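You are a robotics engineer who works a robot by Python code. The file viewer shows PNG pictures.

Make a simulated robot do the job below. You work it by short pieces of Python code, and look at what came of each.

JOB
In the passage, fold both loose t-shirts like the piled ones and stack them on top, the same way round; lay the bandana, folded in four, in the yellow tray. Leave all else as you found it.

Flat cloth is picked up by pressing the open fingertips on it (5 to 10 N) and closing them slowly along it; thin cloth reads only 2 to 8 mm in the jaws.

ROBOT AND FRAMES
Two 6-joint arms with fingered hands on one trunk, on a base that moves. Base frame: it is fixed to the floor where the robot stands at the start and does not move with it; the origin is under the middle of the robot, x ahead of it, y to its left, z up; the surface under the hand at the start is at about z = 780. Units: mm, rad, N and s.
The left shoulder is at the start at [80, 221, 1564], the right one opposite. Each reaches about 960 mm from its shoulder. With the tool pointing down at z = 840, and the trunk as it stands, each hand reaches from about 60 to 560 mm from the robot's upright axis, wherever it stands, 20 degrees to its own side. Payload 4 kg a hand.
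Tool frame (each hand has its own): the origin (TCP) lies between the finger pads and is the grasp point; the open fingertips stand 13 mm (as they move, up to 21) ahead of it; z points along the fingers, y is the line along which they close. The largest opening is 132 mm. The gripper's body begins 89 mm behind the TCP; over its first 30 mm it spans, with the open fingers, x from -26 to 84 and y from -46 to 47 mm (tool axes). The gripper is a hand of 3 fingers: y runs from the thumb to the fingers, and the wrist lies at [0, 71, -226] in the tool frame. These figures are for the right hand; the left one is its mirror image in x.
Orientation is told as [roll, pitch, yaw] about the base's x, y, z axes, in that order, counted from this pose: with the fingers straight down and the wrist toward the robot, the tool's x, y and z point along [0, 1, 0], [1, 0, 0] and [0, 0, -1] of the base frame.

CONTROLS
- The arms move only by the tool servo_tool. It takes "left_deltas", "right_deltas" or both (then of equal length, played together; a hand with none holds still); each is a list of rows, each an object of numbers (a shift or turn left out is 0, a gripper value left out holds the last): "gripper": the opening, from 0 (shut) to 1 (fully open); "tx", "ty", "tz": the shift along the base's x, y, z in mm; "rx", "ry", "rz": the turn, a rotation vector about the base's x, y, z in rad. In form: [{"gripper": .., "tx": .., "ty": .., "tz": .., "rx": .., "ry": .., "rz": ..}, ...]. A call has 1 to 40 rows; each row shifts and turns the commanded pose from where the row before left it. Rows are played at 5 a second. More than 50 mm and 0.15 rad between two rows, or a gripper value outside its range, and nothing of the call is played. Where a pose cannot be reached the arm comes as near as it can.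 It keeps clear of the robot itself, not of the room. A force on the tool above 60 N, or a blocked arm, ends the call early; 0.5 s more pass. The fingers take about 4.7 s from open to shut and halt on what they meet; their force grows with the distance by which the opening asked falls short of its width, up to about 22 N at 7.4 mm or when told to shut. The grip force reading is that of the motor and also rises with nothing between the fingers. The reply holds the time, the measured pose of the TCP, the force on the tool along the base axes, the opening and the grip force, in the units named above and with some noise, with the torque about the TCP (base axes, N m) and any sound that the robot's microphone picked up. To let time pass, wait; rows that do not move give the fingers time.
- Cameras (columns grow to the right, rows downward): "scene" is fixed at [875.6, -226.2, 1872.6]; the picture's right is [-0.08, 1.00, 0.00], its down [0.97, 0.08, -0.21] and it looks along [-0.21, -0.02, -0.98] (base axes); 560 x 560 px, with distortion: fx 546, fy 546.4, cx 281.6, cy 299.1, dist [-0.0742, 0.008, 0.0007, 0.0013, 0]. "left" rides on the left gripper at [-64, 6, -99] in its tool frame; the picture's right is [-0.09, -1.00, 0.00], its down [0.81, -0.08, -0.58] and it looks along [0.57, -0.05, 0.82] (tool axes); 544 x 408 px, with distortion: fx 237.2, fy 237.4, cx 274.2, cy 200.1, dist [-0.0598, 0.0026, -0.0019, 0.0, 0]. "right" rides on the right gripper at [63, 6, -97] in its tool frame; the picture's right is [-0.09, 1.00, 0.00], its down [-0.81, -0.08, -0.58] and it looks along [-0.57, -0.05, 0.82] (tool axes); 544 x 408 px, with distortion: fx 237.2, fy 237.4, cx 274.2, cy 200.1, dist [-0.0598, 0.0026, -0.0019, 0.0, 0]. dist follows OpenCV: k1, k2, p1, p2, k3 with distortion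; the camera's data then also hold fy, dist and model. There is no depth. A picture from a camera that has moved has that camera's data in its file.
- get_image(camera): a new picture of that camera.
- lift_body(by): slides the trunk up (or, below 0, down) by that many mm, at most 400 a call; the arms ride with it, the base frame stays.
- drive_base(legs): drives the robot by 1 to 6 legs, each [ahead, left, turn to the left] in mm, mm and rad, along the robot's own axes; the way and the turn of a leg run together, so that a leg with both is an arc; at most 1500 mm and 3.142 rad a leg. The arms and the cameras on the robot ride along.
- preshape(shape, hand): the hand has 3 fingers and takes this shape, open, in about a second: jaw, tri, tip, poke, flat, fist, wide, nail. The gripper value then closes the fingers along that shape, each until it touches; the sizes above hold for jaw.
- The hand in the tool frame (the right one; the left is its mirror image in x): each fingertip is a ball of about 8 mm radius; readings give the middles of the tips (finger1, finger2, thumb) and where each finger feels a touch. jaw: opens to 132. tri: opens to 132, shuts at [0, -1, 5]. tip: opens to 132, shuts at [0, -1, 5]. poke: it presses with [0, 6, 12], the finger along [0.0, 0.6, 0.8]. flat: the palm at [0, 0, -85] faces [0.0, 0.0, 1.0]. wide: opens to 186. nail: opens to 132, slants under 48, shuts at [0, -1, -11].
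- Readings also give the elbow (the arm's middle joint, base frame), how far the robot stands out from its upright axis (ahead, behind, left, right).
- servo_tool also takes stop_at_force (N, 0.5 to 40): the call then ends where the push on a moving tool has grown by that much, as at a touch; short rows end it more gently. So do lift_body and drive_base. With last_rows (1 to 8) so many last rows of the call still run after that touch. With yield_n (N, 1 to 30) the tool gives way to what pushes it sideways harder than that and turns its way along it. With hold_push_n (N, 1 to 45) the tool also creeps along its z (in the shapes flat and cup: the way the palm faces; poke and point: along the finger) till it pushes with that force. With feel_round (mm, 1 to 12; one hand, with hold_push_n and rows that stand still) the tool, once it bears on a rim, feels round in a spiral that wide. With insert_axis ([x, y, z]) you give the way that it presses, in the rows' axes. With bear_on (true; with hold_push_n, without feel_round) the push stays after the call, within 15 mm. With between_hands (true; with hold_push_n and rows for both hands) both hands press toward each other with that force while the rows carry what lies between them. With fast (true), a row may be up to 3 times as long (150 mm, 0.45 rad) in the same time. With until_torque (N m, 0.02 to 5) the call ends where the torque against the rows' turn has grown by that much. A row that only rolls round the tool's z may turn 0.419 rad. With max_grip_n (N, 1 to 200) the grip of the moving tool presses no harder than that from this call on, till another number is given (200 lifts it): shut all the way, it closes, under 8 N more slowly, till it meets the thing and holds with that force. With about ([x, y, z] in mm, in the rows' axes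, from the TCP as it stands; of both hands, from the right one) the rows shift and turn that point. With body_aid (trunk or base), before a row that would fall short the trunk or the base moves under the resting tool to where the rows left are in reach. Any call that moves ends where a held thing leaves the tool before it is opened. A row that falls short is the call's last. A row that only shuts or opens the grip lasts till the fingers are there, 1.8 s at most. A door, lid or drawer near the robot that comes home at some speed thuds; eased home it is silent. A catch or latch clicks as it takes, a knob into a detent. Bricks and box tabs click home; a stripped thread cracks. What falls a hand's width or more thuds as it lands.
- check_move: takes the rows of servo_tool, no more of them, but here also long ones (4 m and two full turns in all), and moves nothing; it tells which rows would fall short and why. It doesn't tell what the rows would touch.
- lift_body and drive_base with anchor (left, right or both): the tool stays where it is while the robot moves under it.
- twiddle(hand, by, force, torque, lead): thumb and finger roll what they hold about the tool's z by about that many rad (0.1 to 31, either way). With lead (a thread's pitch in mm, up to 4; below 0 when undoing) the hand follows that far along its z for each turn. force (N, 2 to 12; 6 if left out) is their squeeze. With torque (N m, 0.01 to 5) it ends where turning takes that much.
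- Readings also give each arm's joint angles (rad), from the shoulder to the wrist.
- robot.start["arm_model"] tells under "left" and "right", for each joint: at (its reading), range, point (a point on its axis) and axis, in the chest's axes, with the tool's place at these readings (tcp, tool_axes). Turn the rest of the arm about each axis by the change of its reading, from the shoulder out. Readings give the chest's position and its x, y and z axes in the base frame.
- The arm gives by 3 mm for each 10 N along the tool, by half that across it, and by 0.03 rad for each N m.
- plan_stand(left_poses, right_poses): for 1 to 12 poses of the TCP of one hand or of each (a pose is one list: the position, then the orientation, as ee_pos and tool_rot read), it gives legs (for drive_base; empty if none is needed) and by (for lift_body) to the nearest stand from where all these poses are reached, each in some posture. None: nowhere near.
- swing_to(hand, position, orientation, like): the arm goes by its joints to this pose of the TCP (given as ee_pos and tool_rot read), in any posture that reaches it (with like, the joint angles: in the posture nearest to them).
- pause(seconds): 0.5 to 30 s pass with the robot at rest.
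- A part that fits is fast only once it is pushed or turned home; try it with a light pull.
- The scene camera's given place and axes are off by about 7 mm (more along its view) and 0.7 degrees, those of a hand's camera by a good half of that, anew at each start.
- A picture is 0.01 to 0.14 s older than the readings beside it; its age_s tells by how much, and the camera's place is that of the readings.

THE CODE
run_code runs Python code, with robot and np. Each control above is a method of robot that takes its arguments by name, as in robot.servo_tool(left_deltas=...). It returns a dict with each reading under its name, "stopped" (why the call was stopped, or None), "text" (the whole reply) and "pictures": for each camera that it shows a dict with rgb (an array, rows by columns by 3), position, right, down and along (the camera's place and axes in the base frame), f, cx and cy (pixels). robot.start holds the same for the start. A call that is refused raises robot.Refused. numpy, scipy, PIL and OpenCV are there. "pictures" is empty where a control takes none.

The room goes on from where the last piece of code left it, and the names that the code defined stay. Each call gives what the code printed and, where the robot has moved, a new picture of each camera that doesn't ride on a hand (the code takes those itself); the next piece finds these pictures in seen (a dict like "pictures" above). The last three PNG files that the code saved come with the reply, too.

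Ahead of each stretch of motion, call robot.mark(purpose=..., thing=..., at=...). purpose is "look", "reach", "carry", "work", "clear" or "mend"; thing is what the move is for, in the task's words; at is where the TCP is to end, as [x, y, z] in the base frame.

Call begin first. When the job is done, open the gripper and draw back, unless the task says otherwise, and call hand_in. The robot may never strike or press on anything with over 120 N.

Request:
begin()

```text
The code runs in /workdir/runs/start0.
clock: 0.0
left_ee_pos: [547.0, 148.2, 910.6]
left_tool_rot: [0.0, 0.002, 0.0]
left_contact_force: [0.0, 0.0, 0.0]
left_ft_torque: [0.0, 0.0, 0.0]
left_finger_gap: 131.9
left_gripper_force: 0.1
left_shape: jaw
left_fingertips: [[-11.7, 74.1, 4.9], [12.0, 73.0, 3.9], [-0.3, -74.5, 3.7]]
left_joint angles: [-0.134, 0.52, 0.0, 0.798, 0.094, -2.009, 0.145]
left_elbow: [297.0, 191.0, 1257.0]
right_ee_pos: [558.5, -234.4, 911.3]
right_tool_rot: [0.0, 0.002, -0.002]
right_contact_force: [0.0, 0.0, 0.0]
right_ft_torque: [0.0, 0.0, 0.0]
right_finger_gap: 131.9
right_gripper_force: 0.0
right_shape: jaw
right_fingertips: [[12.6, 73.9, 4.7], [-12.5, 73.8, 5.5], [-0.3, -74.4, 3.8]]
right_joint angles: [0.024, 0.55, 0.0, 0.75, -0.017, -1.997, -0.024]
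right_elbow: [307.9, -226.0, 1264.0]
trunk travel left (down, up): [-816.0, 24.0]
robot x, y, heading: [-6.4, -2.3, -0.003]
stands out: [680.0, 290.0, 300.0, 290.0]
chest position: [2.9, -0.2, 1566.0]
chest axes: [[1.0, 0.0, -0.0018], [0.0, 1.0, 0.0001], [0.0018, -0.0001, 1.0]]
at 0 s; pictures: scene
```

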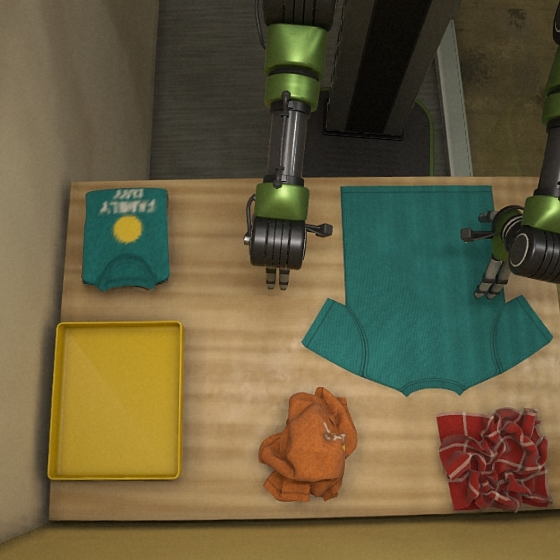

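```python
import numpy as np, cv2
from PIL import Image
print(robot.start.keys())
print(robot.start['text'] if 'text' in robot.start else '')
p=robot.start['pictures']
for k,v in p.items():
    print(k,{a:b for a,b in v.items() if a!='rgb'})
s=robot.get_image(camera='scene')
print(s.keys())
sc=s['pictures']['scene']
Image.fromarray(sc['rgb']).resize((1680,1680),Image.LANCZOS).save('scene.png')
l=robot.get_image(camera='left')['pictures']['left']
r=robot.get_image(camera='right')['pictures']['right']
Image.fromarray(l['rgb']).resize((1088,816),Image.LANCZOS).save('l.png')
Image.fromarray(r['rgb']).resize((1088,816),Image.LANCZOS).save('r.png')
print({a:b for a,b in l.items() if a!='rgb'})
print({a:b for a,b in r.items() if a!='rgb'})
print(robot.start['arm_model'])
```

```text
dict_keys(['stopped', 'text', 'clock', 'left_ee_pos', 'left_tool_rot', 'left_contact_force', 'left_ft_torque', 'left_finger_gap', 'left_gripper_force', 'left_shape', 'left_fingertips', 'left_joint angles', 'left_elbow', 'right_ee_pos', 'right_tool_rot', 'right_contact_force', 'right_ft_torque', 'right_finger_gap', 'right_gripper_force', 'right_shape', 'right_fingertips', 'right_joint angles', 'right_elbow', 'trunk travel left (down, up)', 'robot x, y, heading', 'stands out', 'chest position', 'chest axes', 'pictures', 'arm_model'])
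clock: 0.0
left_ee_pos: [547.0, 148.2, 910.6]
left_tool_rot: [0.0, 0.002, 0.0]
left_contact_force: [0.0, 0.0, 0.0]
left_ft_torque: [0.0, 0.0, 0.0]
left_finger_gap: 131.9
left_gripper_force: 0.1
left_shape: jaw
left_fingertips: [[-11.7, 74.1, 4.9], [12.0, 73.0, 3.9], [-0.3, -74.5, 3.7]]
left_joint angles: [-0.134, 0.52, 0.0, 0.798, 0.094, -2.009, 0.145]
left_elbow: [297.0, 191.0, 1257.0]
right_ee_pos: [558.5, -234.4, 911.3]
right_tool_rot: [0.0, 0.002, -0.002]
right_contact_force: [0.0, 0.0, 0.0]
right_ft_torque: [0.0, 0.0, 0.0]
right_finger_gap: 131.9
right_gripper_force: 0.0
right_shape: jaw
right_fingertips: [[12.6, 73.9, 4.7], [-12.5, 73.8, 5.5], [-0.3, -74.4, 3.8]]
right_joint angles: [0.024, 0.55, 0.0, 0.75, -0.017, -1.997, -0.024]
right_elbow: [307.9, -226.0, 1264.0]
trunk travel left (down, up): [-816.0, 24.0]
robot x, y, heading: [-6.4, -2.3, -0.003]
stands out: [680.0, 290.0, 300.0, 290.0]
chest position: [2.9, -0.2, 1566.0]
chest axes: [[1.0, 0.0, -0.0018], [0.0, 1.0, 0.0001], [0.0018, -0.0001, 1.0]]
scene {'position': array([ 875.6, -226.2, 1872.6]), 'right': array([-0.078,  0.997,  0.   ]), 'down': array([ 0.9742,  0.0763, -0.2124]), 'along': array([-0.2118, -0.0166, -0.9772]), 'f': 546.0, 'cx': 281.6, 'cy': 299.1, 'fy': 546.4, 'dist': array([-0.0742,  0.008 ,  0.0007,  0.0013,  0.    ]), 'model': 'radial', 'age_s': 0.108}
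right {'position': array([ 563.8, -171.6, 1008.6]), 'right': array([ 0.9956, -0.0936, -0.0012]), 'down': array([-0.0759, -0.8147,  0.575 ]), 'along': array([-0.0548, -0.5724, -0.8181]), 'f': 237.2, 'cx': 274.2, 'cy': 200.1, 'fy': 237.4, 'dist': array([-0.0598,  0.0026, -0.0019,  0.    ,  0.    ]), 'model': 'radial', 'age_s': 0.11}
left {'position': array([ 552.7,   84.5, 1010.3]), 'right': array([-0.9957, -0.093 ,  0.0016]), 'down': array([-0.0751,  0.8138,  0.5762]), 'along': array([-0.0549,  0.5736, -0.8173]), 'f': 237.2, 'cx': 274.2, 'cy': 200.1, 'fy': 237.4, 'dist': array([-0.0598,  0.0026, -0.0019,  0.    ,  0.    ]), 'model': 'radial', 'age_s': 0.108}
dict_keys(['stopped', 'text', 'taken', 'pictures'])
{'position': array([ 552.7,   84.5, 1010.3]), 'right': array([-0.9957, -0.093 ,  0.0016]), 'down': array([-0.0751,  0.8138,  0.5762]), 'along': array([-0.0549,  0.5736, -0.8173]), 'f': 237.2, 'cx': 274.2, 'cy': 200.1, 'fy': 237.4, 'dist': array([-0.0598,  0.0026, -0.0019,  0.    ,  0.    ]), 'model': 'radial', 'age_s': 0.108}
{'position': array([ 563.8, -171.6, 1008.6]), 'right': array([ 0.9956, -0.0936, -0.0012]), 'down': array([-0.0759, -0.8147,  0.575 ]), 'along': array([-0.0548, -0.5724, -0.8181]), 'f': 237.2, 'cx': 274.2, 'cy': 200.1, 'fy': 237.4, 'dist': array([-0.0598,  0.0026, -0.0019,  0.    ,  0.    ]), 'model': 'radial', 'age_s': 0.11}
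{'left': {'at': [-0.13456, 0.52028, 0.0, 0.79762, 0.09495, -2.00975, 0.14399], 'range': [[-1.8675, 1.8675], [-1.15192, 2.16421], [0.0, 0.0], [0.03491, 2.56563], [-2.86234, 2.86234], [-2.00713, 2.00713], [-3.00197, 3.00197]], 'point': [[76.9, 221.1, 101.6], [77.1, 221.1, -2.0], [132.7, 213.5, -99.5], [295.0, 191.6, -308.1], [390.7, 178.6, -372.0], [614.0, 148.4, -429.8], [569.1, 148.4, -483.5]], 'axis': [[-0.0018, 0.0001, 1.0], [-0.1342, -0.991, -0.0001], [0.0, 0.0, 0.0], [-0.1342, -0.991, -0.0001], [-0.9599, 0.1299, 0.2485], [-0.1102, -0.9897, 0.0918], [0.6413, -0.0003, 0.7673]], 'slides': [False, False, False, False, False, False, False], 'tcp': [543.7, 148.5, -655.6], 'tool_axes': [[0.0001, 1.0, 0.0003], [1.0, -0.0001, 0.002], [0.002, 0.0003, -1.0]]}, 'right': {'at': [0.02443, 0.54943, 0.0, 0.75067, -0.01676, -1.99753, -0.02461], 'range': [[-1.8675, 1.8675], [-1.15192, 2.16421], [0.0, 0.0], [0.03491, 2.56563], [-2.86234, 2.86234], [-2.00713, 2.00713], [-3.00197, 3.00197]], 'point': [[76.9, -220.6, 101.7], [77.1, -220.6, -1.9], [136.0, -222.0, -97.7], [305.8, -226.2, -301.5], [401.2, -228.6, -367.1], [625.3, -234.1, -428.9], [580.5, -234.0, -482.6]], 'axis': [[0.0018, -0.0001, -1.0], [-0.0245, -0.9997, 0.0001], [0.0, 0.0, 0.0], [-0.0245, -0.9997, 0.0001], [0.9638, -0.0236, -0.2656], [-0.02, -0.9997, 0.0163], [-0.6409, 0.0003, -0.7676]], 'slides': [False, False, False, False, False, False, False], 'tcp': [555.2, -234.1, -654.7], 'tool_axes': [[0.0011, 1.0, -0.0005], [1.0, -0.0011, 0.0024], [0.0024, -0.0005, -1.0]]}}
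at 0 s; pictures: scene.png, l.png, r.png
```

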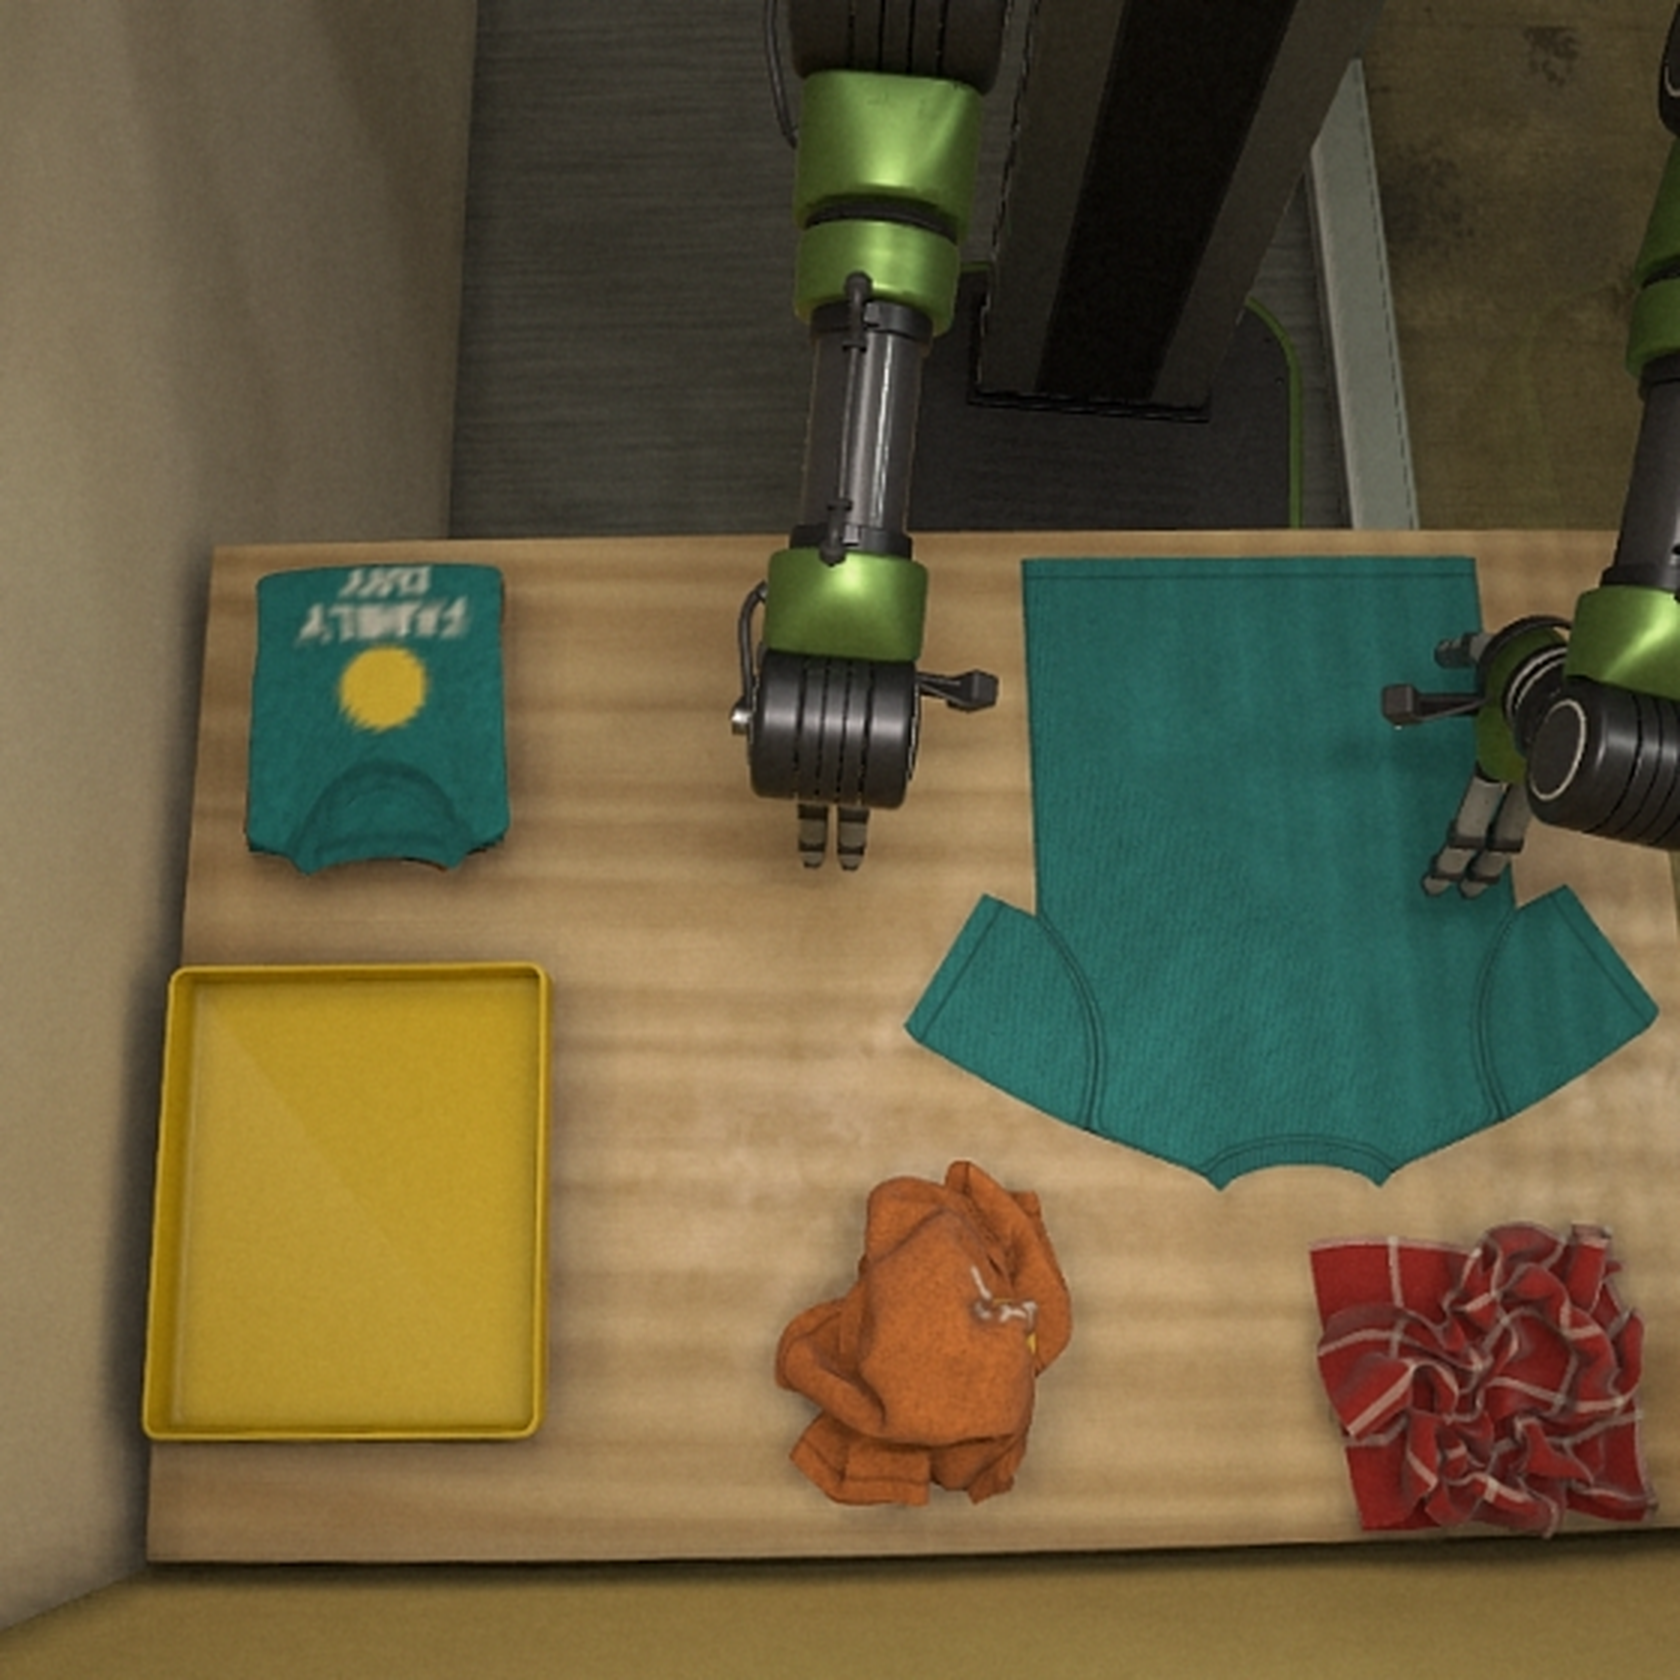

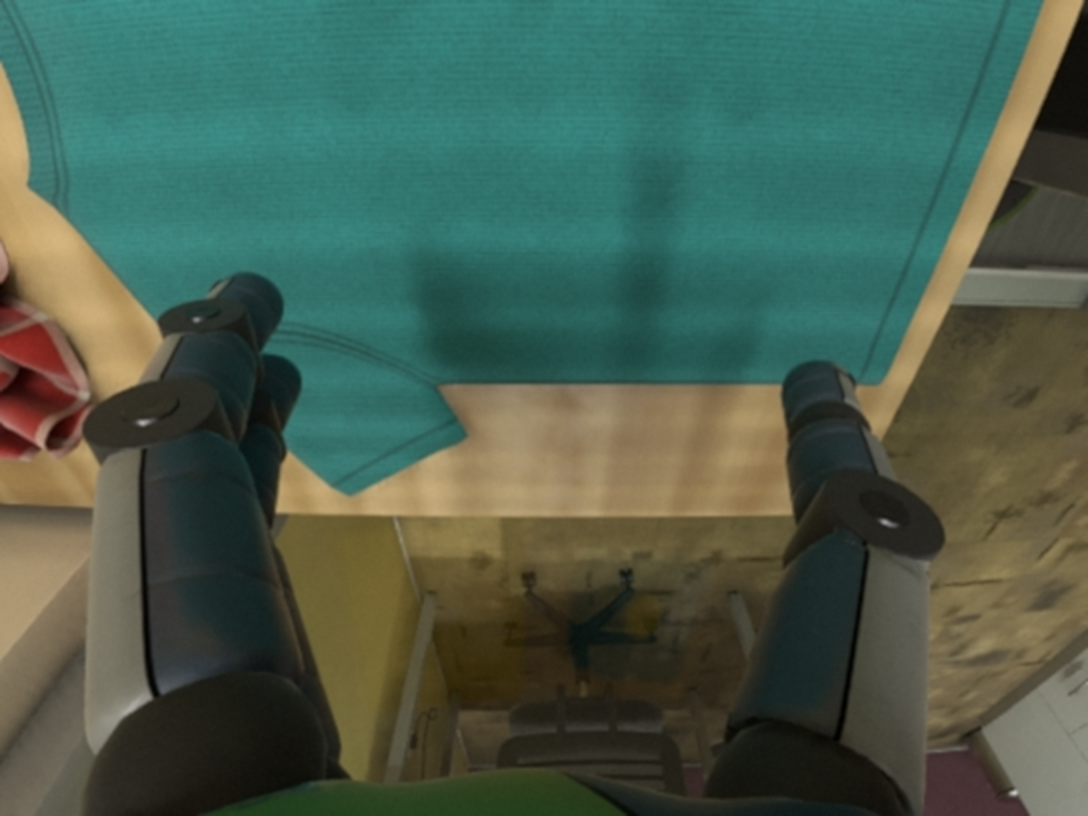

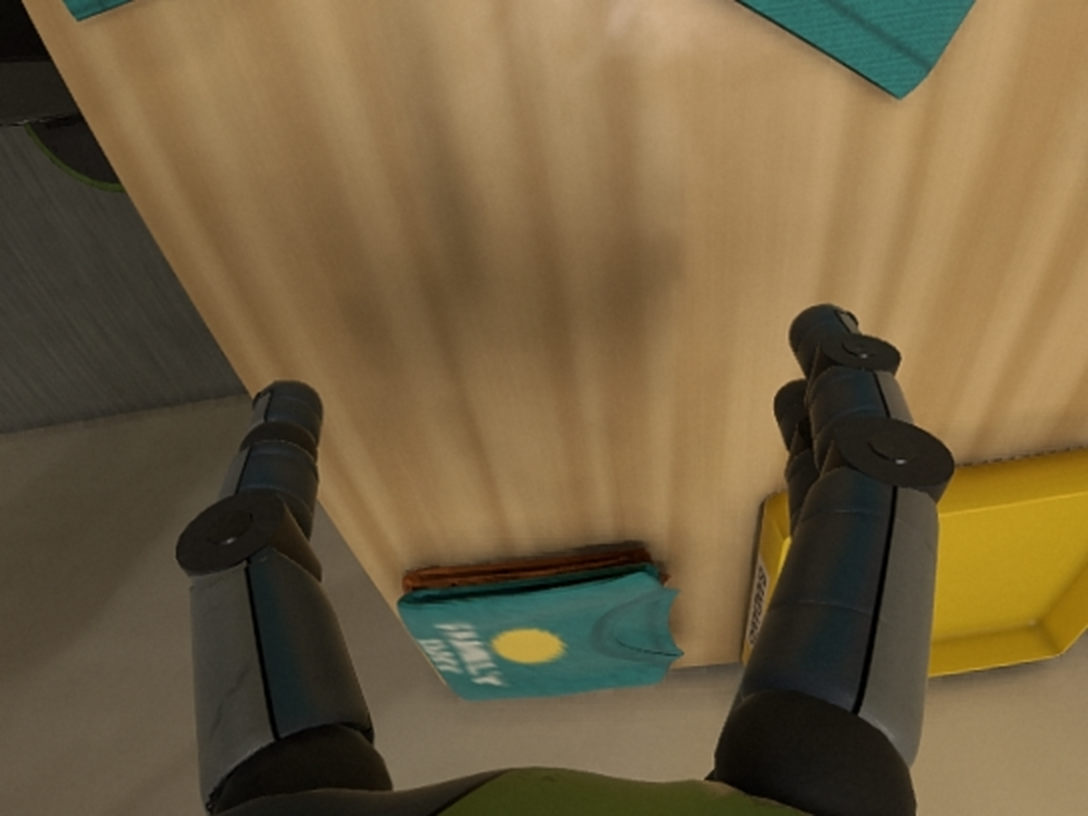

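```python
from PIL import ImageDraw
def proj(cam,P):
    P=np.asarray(P,float); d=P-np.asarray(cam['position'])
    x=d@np.asarray(cam['right']); y=d@np.asarray(cam['down']); z=d@np.asarray(cam['along'])
    x=x/z; y=y/z
    k1,k2,p1,p2,k3=cam['dist']; r2=x*x+y*y
    rad=1+k1*r2+k2*r2**2+k3*r2**3
    xd=x*rad+2*p1*x*y+p2*(r2+2*x*x); yd=y*rad+p1*(r2+2*y*y)+2*p2*x*y
    u=cam['f']*xd+cam['cx']; v=cam['fy']*yd+cam['cy']
    bad=(z<=1)|(r2>3.2)
    u=np.where(bad,-1000,u); v=np.where(bad,-1000,v)
    return np.stack([u,v],-1)
def ray(cam,uv):
    K=np.array([[cam['f'],0,cam['cx']],[0,cam['fy'],cam['cy']],[0,0,1]])
    n=cv2.undistortPointsIter(np.array(uv,float).reshape(1,1,2),K,np.array(cam['dist']),None,None,(cv2.TERM_CRITERIA_COUNT|cv2.TERM_CRITERIA_EPS,50,1e-9))[0,0]
    d=n[0]*np.asarray(cam['right'])+n[1]*np.asarray(cam['down'])+np.asarray(cam['along'])
    return d/np.linalg.norm(d)
def unproj(cam,uv,z=780):
    d=ray(cam,uv); o=np.asarray(cam['position'])
    return o+d*(z-o[2])/d[2]
def tri(obs):
    A=np.zeros((3,3));b=np.zeros(3)
    for cam,uv in obs:
        d=ray(cam,uv);M=np.eye(3)-np.outer(d,d);A+=M;b+=M@np.asarray(cam['position'])
    P=np.linalg.solve(A,b)
    return P,[np.linalg.norm(np.cross(P-c['position'],ray(c,uv))) for c,uv in obs]
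def ortho(cam,fn,x0=360,x1=1140,y0=-760,y1=400,z=780,s=1.4,grid=50,pts=None,gamma=1.0):
    # view as from the scene camera: columns = +y, rows = +x
    W=int((y1-y0)*s);H=int((x1-x0)*s)
    Y,X=np.meshgrid(y0+(np.arange(W)+.5)/s,x0+(np.arange(H)+.5)/s)
    uv=proj(cam,np.stack([X,Y,np.full_like(X,z)],-1)).astype(np.float32)
    im=cv2.remap(cam['rgb'],uv[...,0],uv[...,1],cv2.INTER_CUBIC)
    if gamma!=1: im=(255*(im/255.)**gamma).astype(np.uint8)
    I=Image.fromarray(im).convert('RGBA');O=Image.new('RGBA',I.size,(0,0,0,0));D=ImageDraw.Draw(O)
    if grid:
        for x in range(int(np.ceil(x0/grid)*grid),int(x1),grid):
            D.line([(0,(x-x0)*s),(W,(x-x0)*s)],fill=(255,255,255,60));D.text((2,(x-x0)*s),str(x),fill=(255,255,255,255))
        for y in range(int(np.ceil(y0/grid)*grid),int(y1),grid):
            D.line([((y-y0)*s,0),((y-y0)*s,H)],fill=(255,255,255,60));D.text(((y-y0)*s+2,2),str(y),fill=(255,255,255,255))
    if pts is not None:
        for p in pts:
            c=((p[1]-y0)*s,(p[0]-x0)*s);D.ellipse([c[0]-3,c[1]-3,c[0]+3,c[1]+3],outline=(255,0,255,255))
    I=Image.alpha_composite(I,O).convert('RGB')
    if fn: I.save(fn)
    return I
def snap(name): return robot.get_image(camera=name)['pictures'][name]
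def avg(name,n=4):
    cs=[snap(name) for _ in range(n)]
    c=dict(cs[-1]); c['rgb']=np.mean([k['rgb'].astype(float) for k in cs],0).round().astype(np.uint8); return c
sc0=avg('scene',6); l0=avg('left',3); r0=avg('right',3)
ortho(sc0,'o.png')
ortho(l0,'ol.png',x0=360,x1=1000,y0=-100,y1=450,s=1.6)
ortho(r0,'or.png',x0=360,x1=1000,y0=-760,y1=0,s=1.6)
```

```text
at 0 s; pictures: o.png, ol.png, or.png
```

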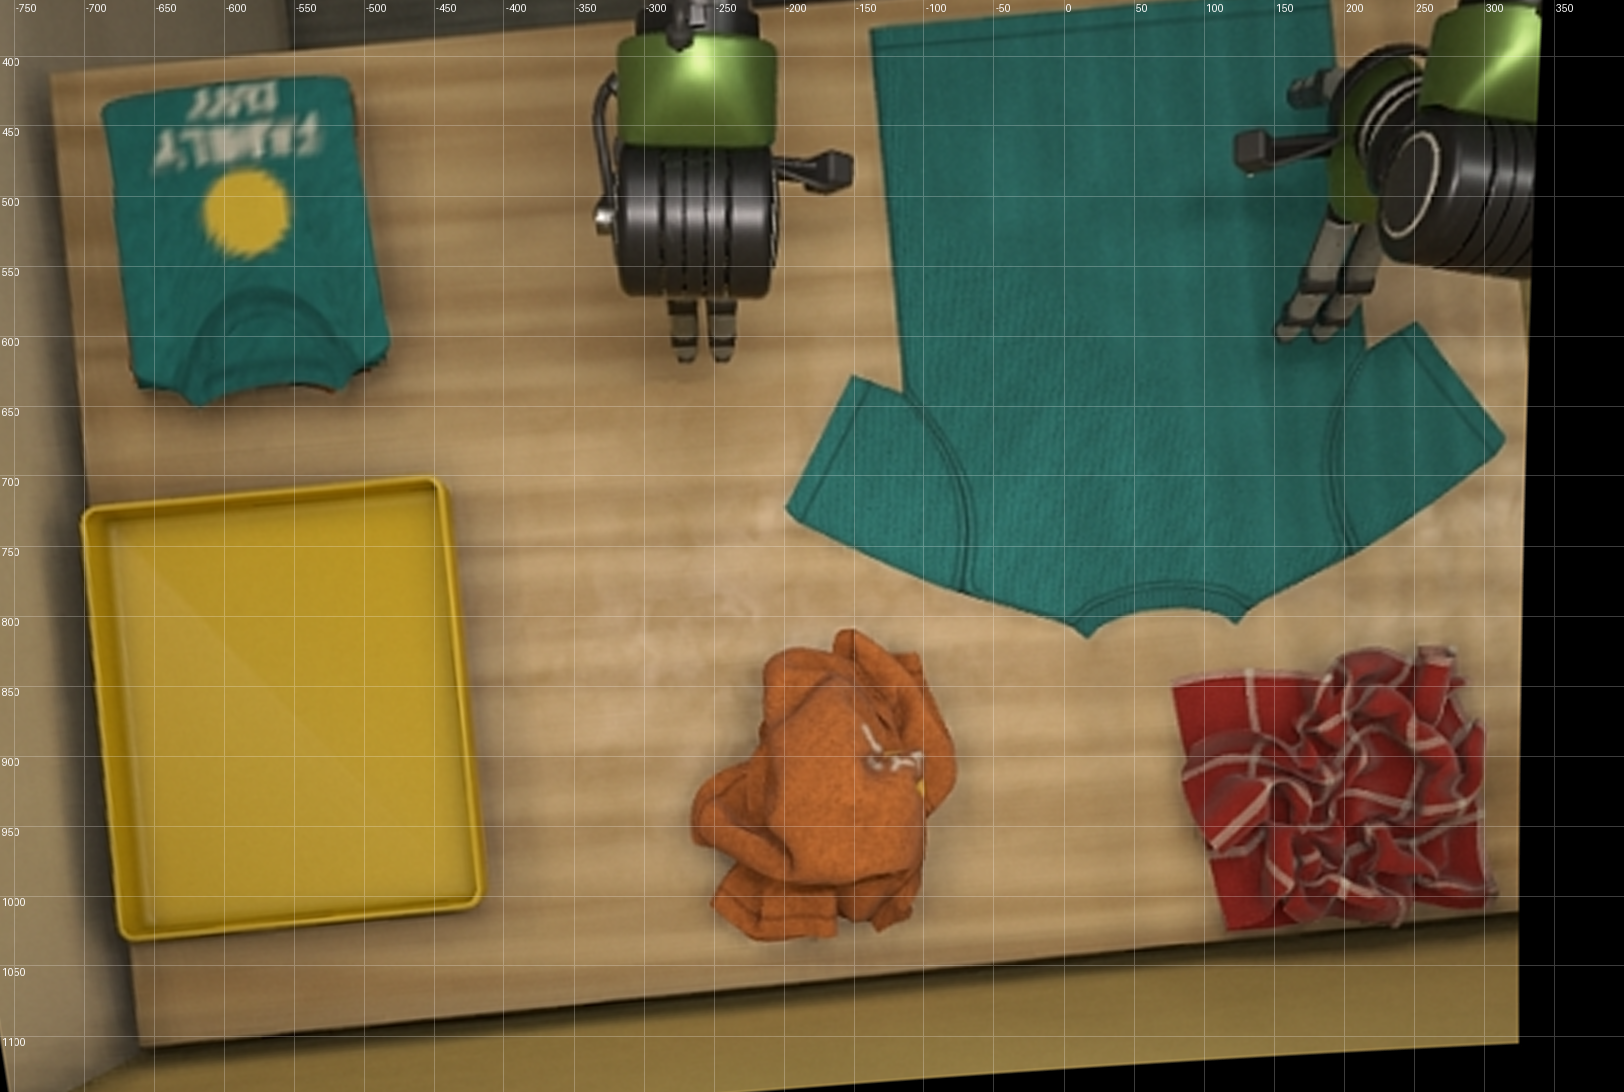

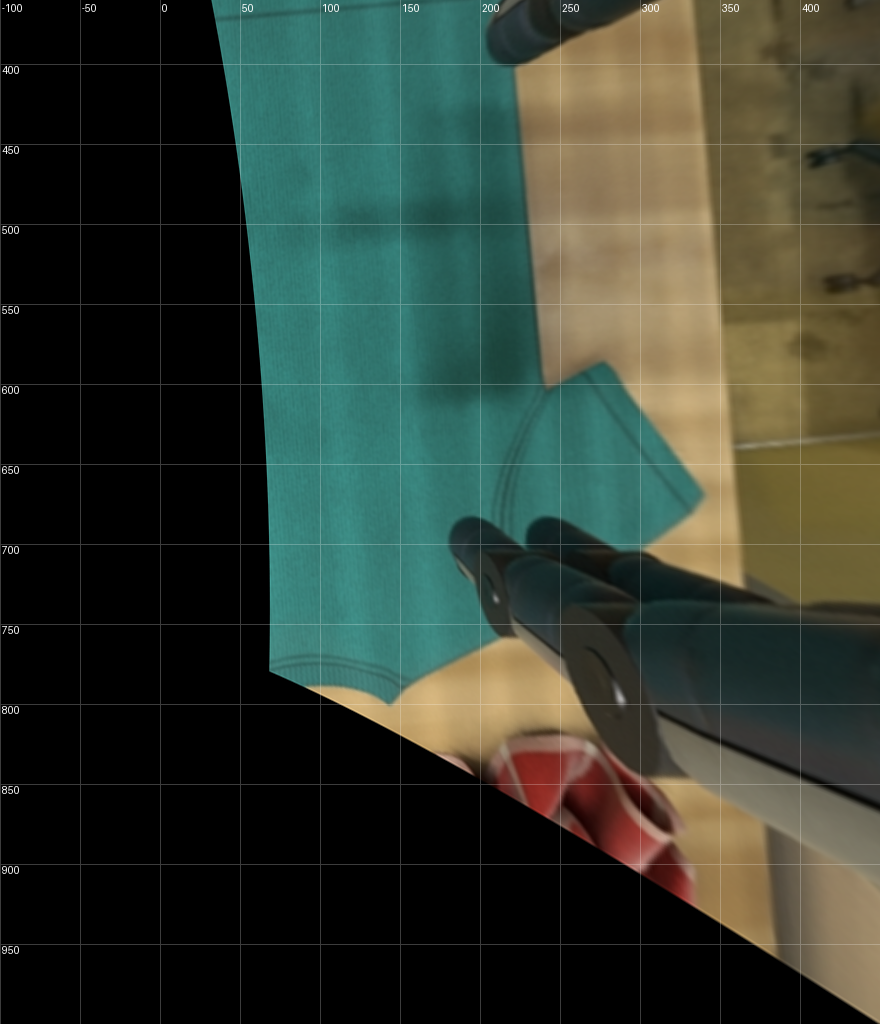

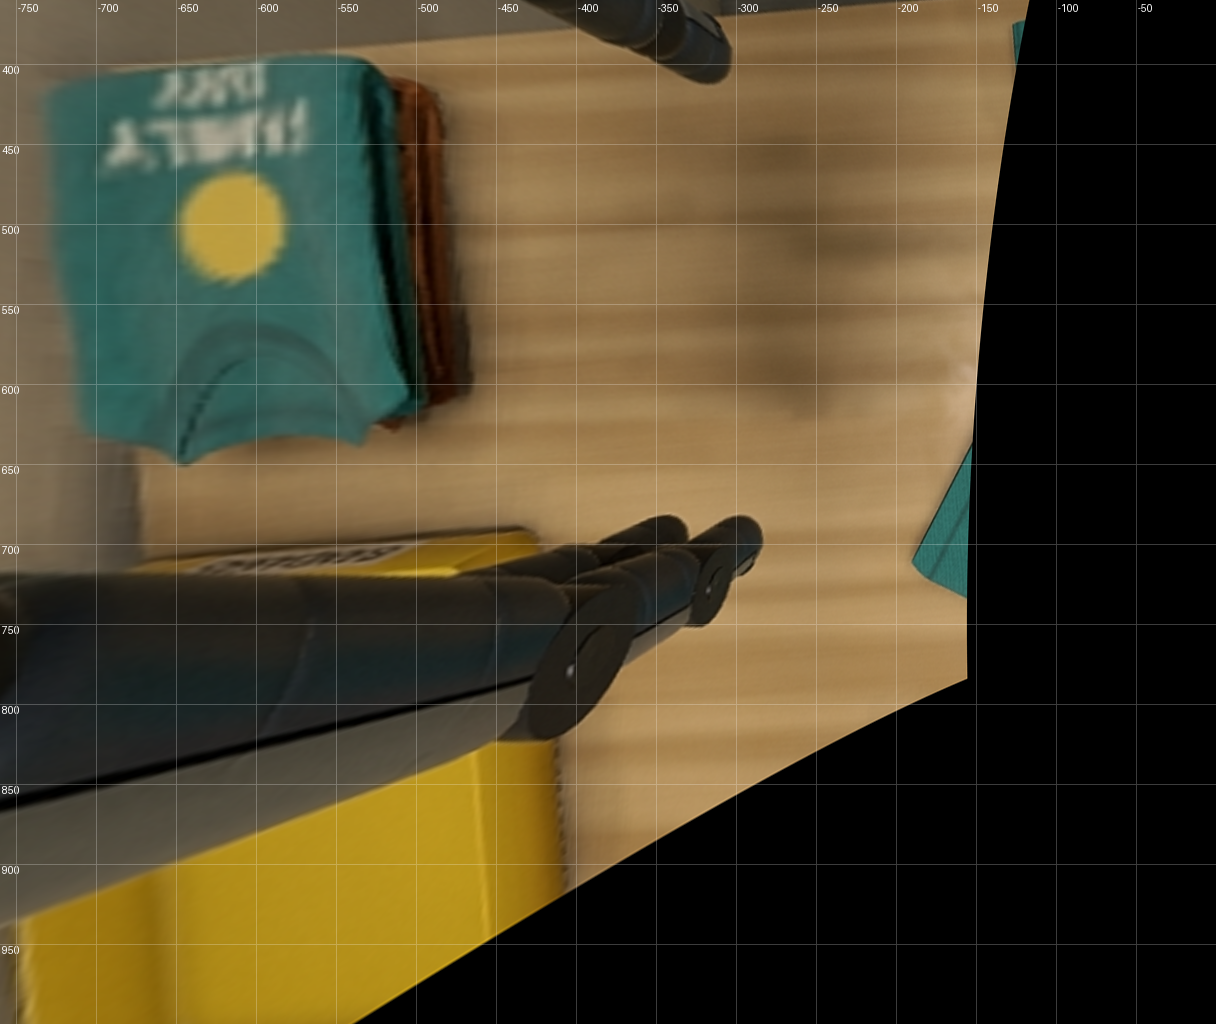

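```python
import time
def crop(cam,box,k,fn,gamma=1.0):
    im=cam['rgb']
    if gamma!=1: im=(255*(im/255.)**gamma).astype(np.uint8)
    I=Image.fromarray(im).crop(box); I=I.resize((I.width*k,I.height*k),Image.LANCZOS)
    if fn: I.save(fn)
    return I
crop(sc0,(240,0,560,200),5,'a.png',0.55)
crop(r0,(180,250,420,370),6,'b.png',0.7)
crop(sc0,(240,370,560,530),5,'c.png',0.8)
for uv in [(324,133),(403,138),(433,130),(452,175),(472,175),(450,20),(150,178)]:
    print(uv,[unproj(sc0,uv,z).round() for z in (0,250,350)])
```

```text
(324, 133) [array([-185., -148.,    0.]), array([ -43., -159.,  250.]), array([  14., -163.,  350.])]
(403, 138) [array([-189.,  152.,    0.]), array([-47., 101., 250.]), array([ 10.,  81., 350.])]
(433, 130) [array([-233.,  266.,    0.]), array([-85., 200., 250.]), array([-26., 174., 350.])]
(452, 175) [array([-52., 339.,   0.]), array([ 71., 263., 250.]), array([121., 233., 350.])]
(472, 175) [array([-59., 414.,   0.]), array([ 66., 329., 250.]), array([115., 295., 350.])]
(450, 20) [array([-742.,  334.,    0.]), array([-526.,  259.,  250.]), array([-440.,  229.,  350.])]
(150, 178) [array([  48., -783.,    0.]), array([ 159., -708.,  250.]), array([ 203., -679.,  350.])]
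at 0 s; pictures: a.png, b.png, c.png
```

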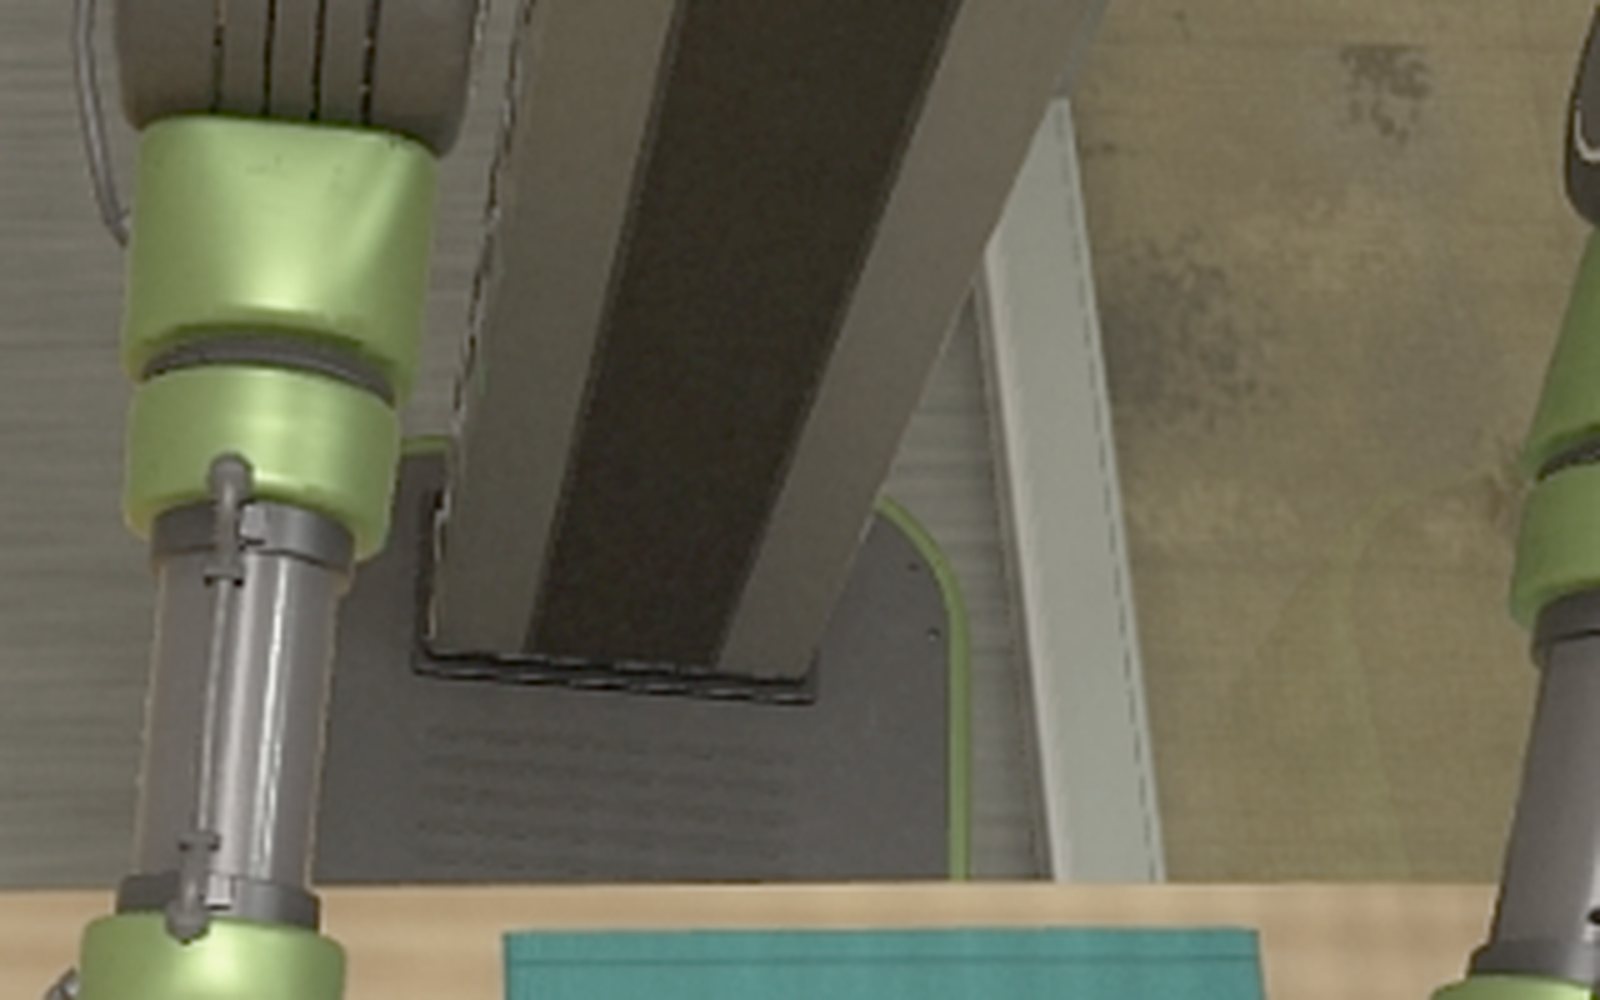

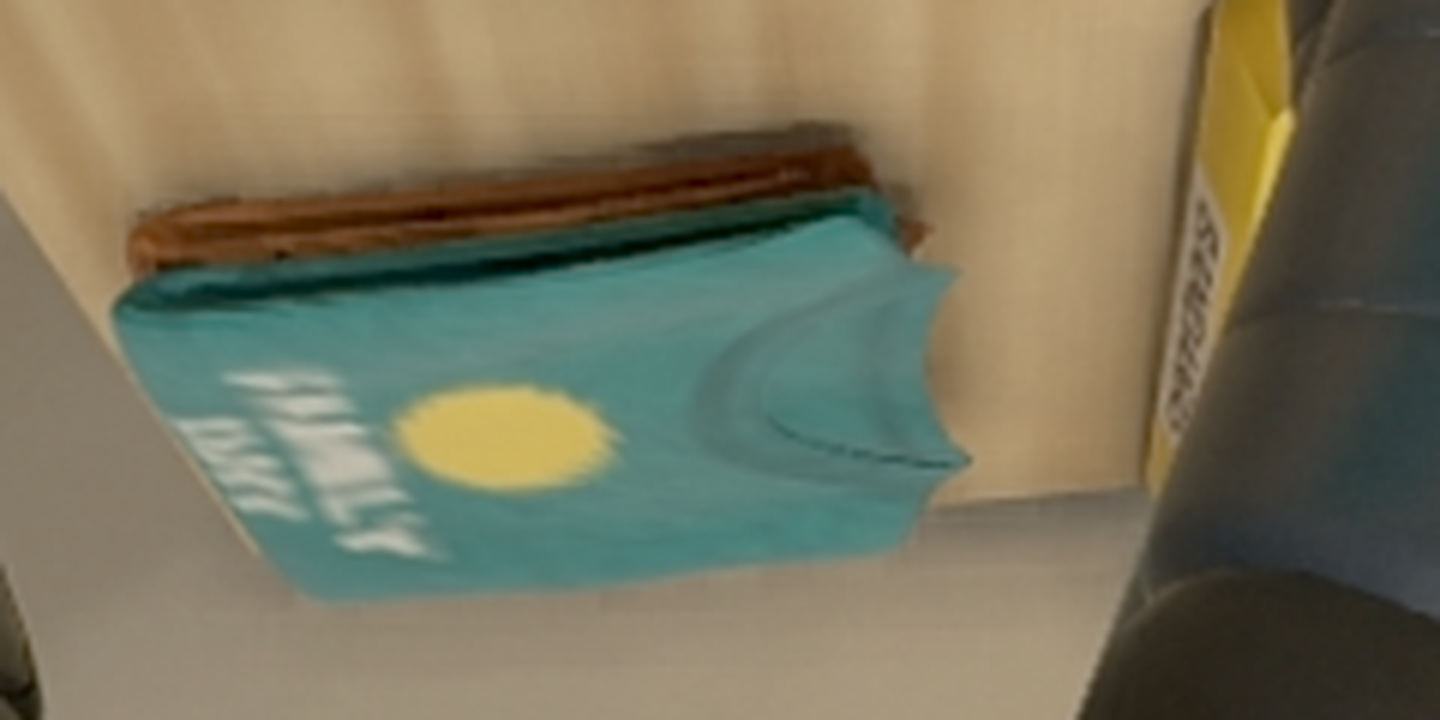

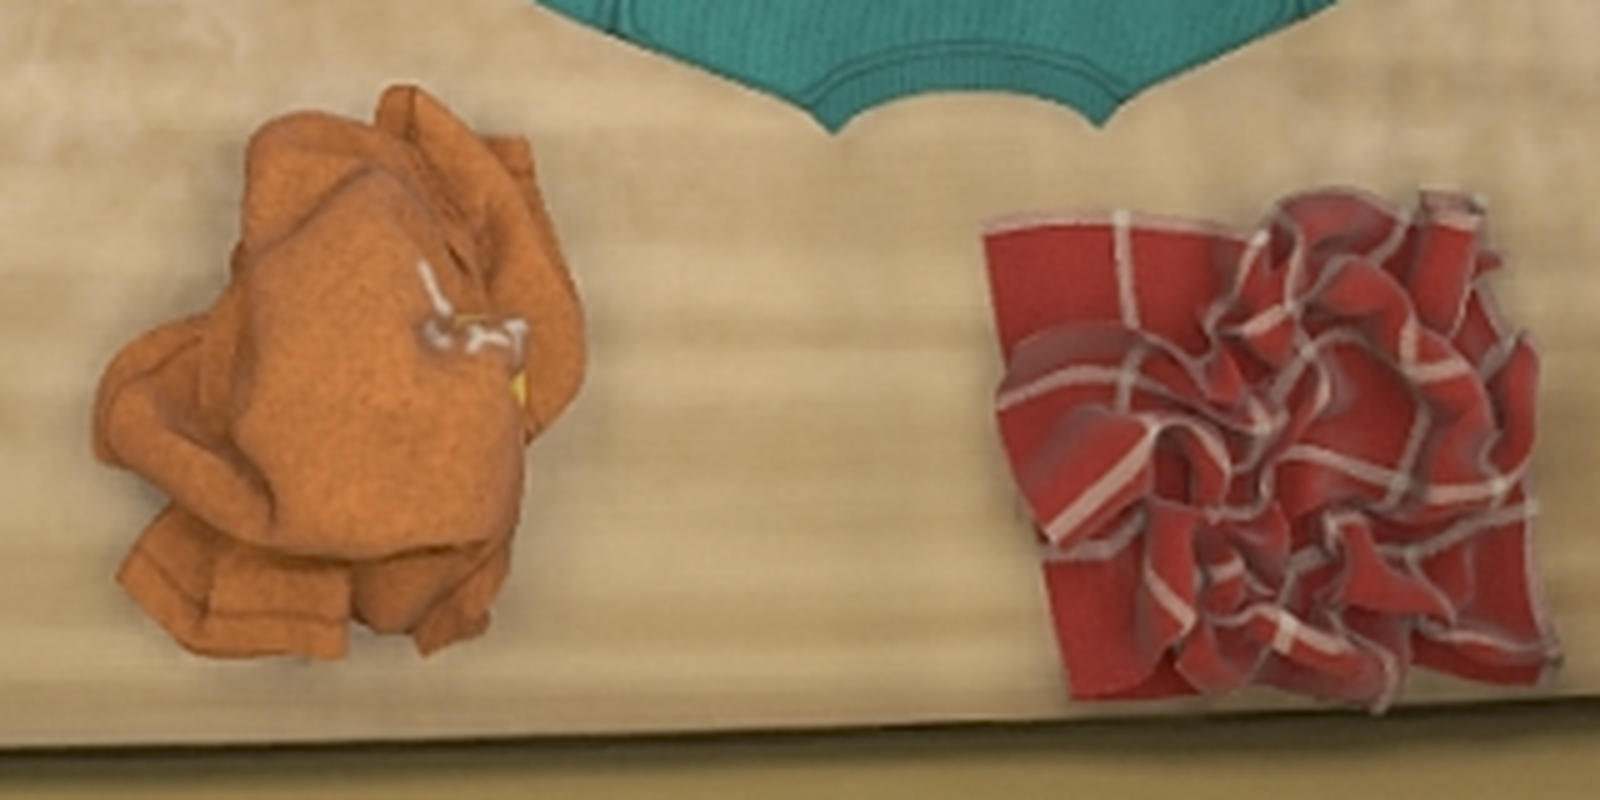

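```python
from scipy.spatial.transform import Rotation as Rot
from scipy.optimize import least_squares
R0=np.array([[0,1,0],[1,0,0],[0,0,-1.]]).T
def Rof(rpy): return Rot.from_euler('xyz',rpy).as_matrix()@R0
def rpyof(R): return Rot.from_matrix(R@R0.T).as_euler('xyz')
ST=robot.start
def adj(cam,d):
    c=dict(cam);A=np.array([cam['right'],cam['down'],cam['along']]).T
    U,_,Vt=np.linalg.svd(A);A=U@Vt
    c['position']=np.asarray(cam['position'])+A@d[:3]
    B=A@Rot.from_rotvec(d[3:]).as_matrix()
    c['right'],c['down'],c['along']=B.T
    return c
def up(p,k): return (np.array(p,float)+.5)/k-.5
def tips(st,h): return np.array(st[h+'_ee_pos'])+np.array(st[h+'_fingertips'])@Rof(st[h+'_tool_rot']).T
FE=[ # (on table?, [(camname,cam,uv)])
(1,[('left',l0,up((441,384),2)),('scene',sc0,up((1515,908),3))]),
(1,[('left',l0,up((467,436),2)),('scene',sc0,up((1564,885),3))]),
(1,[('left',l0,up((350,494),2)),('scene',sc0,up((1658,1013),3))]),
(1,[('left',l0,up((881,383),2)),('scene',sc0,up((1475,557),3))]),
(1,[('left',l0,up((27,184),2)),('scene',sc0,up((1383,1187),3))]),
(1,[('right',r0,up((79,21),2)),('scene',sc0,up((1023,561),3))]),
(1,[('right',r0,up((900,98),2)),('scene',sc0,up((905,1026),3))]),
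(0,[('right',r0,up((677,590),2)),('scene',sc0,up((459,868),3))]),
(0,[('right',r0,up((683,655),2)),('scene',sc0,up((305,874),3))]),
(0,[('right',r0,up((528,646),2)),('scene',sc0,up((383,688),3))])]
tl=tips(ST,'left');tr=tips(ST,'right')
KN=[('scene',sc0,tr[1],up((813,857),3)),('scene',sc0,tr[0],up((850,859),3)),('scene',sc0,tl[0],up((1437,882),3)),('scene',sc0,tl[1],up((1473,885),3)),('scene',sc0,tl[2],up((1447,652),3)),
('left',l0,tl[0],up((246,308),2)),('left',l0,tl[1],up((270,384),2)),('left',l0,tl[2],up((818,395),2)),
('right',r0,tr[0],up((824,338),2)),('right',r0,tr[1],up((805,410),2)),('right',r0,tr[2],up((287,413),2))]
for n,c,P,uv in KN: print(n,P.round(1),(proj(c,P)-uv).round(1))
CAL={k:np.zeros(6) for k in('scene','left','right')}
def bundle(zprior=(782,10)):
    P0=[tri([(c,uv) for n,c,uv in o])[0] for t,o in FE]
    def un(x): return {'scene':x[0:6],'left':x[6:12],'right':x[12:18]},x[18],x[19:].reshape(-1,3)
    def f(x):
        d,z,P=un(x);r=[]
        r+=list(d['scene']/np.array([4,4,7,.008,.008,.008]))
        for h in('left','right'): r+=list(d[h]/np.array([2.5,2.5,3.5,.005,.005,.005]))
        r.append((z-zprior[0])/zprior[1])
        for (t,o),p in zip(FE,P):
            if t: r.append((p[2]-z)/1.)
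            for n,c,uv in o: r+=list((proj(adj(c,d[n]),p)-uv)/(0.6 if n=='scene' else 1.))
        for n,c,p,uv in KN: r+=list((proj(adj(c,d[n]),p)-uv)/(0.8 if n=='scene' else 2.))
        return np.array(r)
    s=least_squares(f,np.r_[np.zeros(18),780,np.ravel(P0)],x_scale='jac')
    d,z,P=un(s.x); return d,z,P,s
d,z,P,s=bundle()
np.set_printoptions(suppress=True,precision=3,linewidth=160)
print(d,z,P.round(1),s.cost,np.abs(s.fun).max())
CAL=d
```

```text
scene [ 632.3 -247.   905.7] [ 9.9 -4.5]
scene [ 632.4 -221.9  906.5] [11.3 -4.1]
scene [621.1 136.5 905.6] [10.8 -2.6]
scene [620.  160.2 906.6] [11.6 -3.3]
scene [472.5 147.9 907. ] [13.  -1.8]
left [621.1 136.5 905.6] [ 0.4 -1.8]
left [620.  160.2 906.6] [1.  2.2]
left [472.5 147.9 907. ] [ 2.5 -0.8]
right [ 632.4 -221.9  906.5] [ 17.7 -17.6]
right [ 632.3 -247.   905.7] [ 13.3 -10.3]
right [ 484.1 -234.6  907.6] [-7.5 -7.7]
{'scene': array([ 4.373, -1.499, -0.278,  0.006,  0.015,  0.005]), 'left': array([ 0.612, -0.091, -0.448, -0.001, -0.001, -0.003]), 'right': array([  1.986,  -4.862, -10.598,   0.004,  -0.003,  -0.005])} 781.5503373405035 [[ 601.3  239.2  781.3]
 [ 584.5  274.8  782. ]
 [ 668.8  338.7  781.2]
 [ 341.5  214.9  781.5]
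 [ 800.   143.8  781.6]
 [ 373.  -115.7  781.4]
 [ 715.  -178.8  781.9]
 [ 633.  -485.1  807.7]
 [ 645.1 -588.6  807.1]
 [ 511.8 -552.3  810.9]] 23.481366652691523 3.027976231419062
at 0 s; pictures: none, as the robot has not moved
```

```python
def cal(name,c): return adj(c,CAL[name])
def overlay(c,pts,k=2,rad=8):
    I=Image.fromarray((255*(c['rgb']/255.)**.7).astype(np.uint8)).resize((c['rgb'].shape[1]*k,c['rgb'].shape[0]*k),Image.LANCZOS);D=ImageDraw.Draw(I)
    for p in pts:
        v=p-c['position'];v/=np.linalg.norm(v);a=np.cross(v,[0.3,0.2,1]);a/=np.linalg.norm(a);b=np.cross(v,a)
        t=np.linspace(0,2*np.pi,30)[:,None]
        uv=(proj(c,p+rad*(np.cos(t)*a+np.sin(t)*b))+.5)*k-.5
        D.line([tuple(q) for q in uv],fill=(255,0,255))
    return I
A=overlay(cal('left',l0),tl);B=overlay(cal('right',r0),tr)
I=Image.new('RGB',(1088,900));I.paste(A.crop((0,200,1088,650)),(0,0));I.paste(B.crop((0,200,1088,650)),(0,450));I.save('a.png')
overlay(cal('scene',sc0),list(tl)+list(tr),3).crop((700,500,1680,1000)).save('b.png')
ortho(cal('scene',sc0),'o.png',x0=310,x1=1110,y0=-740,y1=380,z=781.5)
AM=ST['arm_model']
def fk(h,q,full=False):
    m=AM[h];R=np.eye(3);t=np.zeros(3);pts=[];axs=[]
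    for i in range(7):
        p=np.array(m['point'][i]);a=np.array(m['axis'][i])
        pts.append(R@p+t);axs.append(R@a)
        if i==2: continue
        Ri=Rot.from_rotvec(a/np.linalg.norm(a)*(q[i]-m['at'][i])).as_matrix()
        t=t+R@(p-Ri@p);R=R@Ri
    P=R@np.array(m['tcp'])+t;Rt=R@np.array(m['tool_axes']).T
    return (P,Rt,pts,axs) if full else (P,Rt)
IDX=[0,1,3,4,5,6]
def ik(h,P,R,q0,it=60):
    q=np.array(q0,float);lo,hi=np.array(AM[h]['range']).T
    for k in range(it):
        p,Rt,pts,axs=fk(h,q,True)
        e=np.r_[(P-p)/300,Rot.from_matrix(R@Rt.T).as_rotvec()]
        if np.linalg.norm(e)<1e-4: break
        J=np.array([np.r_[np.cross(axs[i],p-pts[i])/300,axs[i]] for i in IDX]).T
        dq=J.T@np.linalg.solve(J@J.T+1e-3*np.eye(6),e)
        dq*=min(1,.4/np.abs(dq).max())
        q[IDX]+=dq;q=np.clip(q,lo,hi)
    return q,np.linalg.norm(e[:3])*300,np.linalg.norm(e[3:])
for h in('left','right'):
    print(fk(h,ST[h+'_joint angles'])[0]+ST['chest position'],ST[h+'_ee_pos'])
# reach in x along the shoulder's line, for yaw / pitch / trunk
q0=ST['right_joint angles']
for dz in(0,-100,-200):
  for yaw in(0,45,90,135,-45,-90,-135):
    out=[]
    for pitch in(0,-20):
        ok=[]
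        R=Rot.from_euler('y',np.radians(pitch)).as_matrix()@Rof([0,0,np.radians(yaw)])
        q=np.array(q0);q[6]=np.radians(yaw)*1
        for x in range(200,1000,25):
            q,e,er=ik('right',np.array([x,-220,795-1566-dz]),R,q,40)
            if e<1 and er<.01: ok.append(x)
        out.append((min(ok),max(ok)) if ok else None)
    print(dz,yaw,out)
```

```text
[546.785 148.858 910.303] [547.0, 148.2, 910.6]
[ 558.359 -234.213  911.369] [558.5, -234.4, 911.3]
0 0 [(200, 475), (200, 575)]
0 45 [(200, 500), (200, 575)]
0 90 [(200, 525), (200, 600)]
0 135 [None, None]
0 -45 [(200, 500), (200, 575)]
0 -90 [(200, 525), (200, 600)]
0 -135 [None, None]
-100 0 [(550, 575), (200, 650)]
-100 45 [(200, 575), (200, 675)]
-100 90 [(200, 625), (200, 700)]
-100 135 [None, None]
-100 -45 [(200, 575), (200, 675)]
-100 -90 [(200, 625), (200, 700)]
-100 -135 [None, None]
-200 0 [None, (200, 725)]
-200 45 [(625, 650), (200, 725)]
-200 90 [(200, 700), (200, 775)]
-200 135 [None, None]
-200 -45 [(625, 650), (200, 725)]
-200 -90 [(200, 700), (200, 775)]
-200 -135 [None, None]
at 0 s; pictures: a.png, b.png, o.png
```

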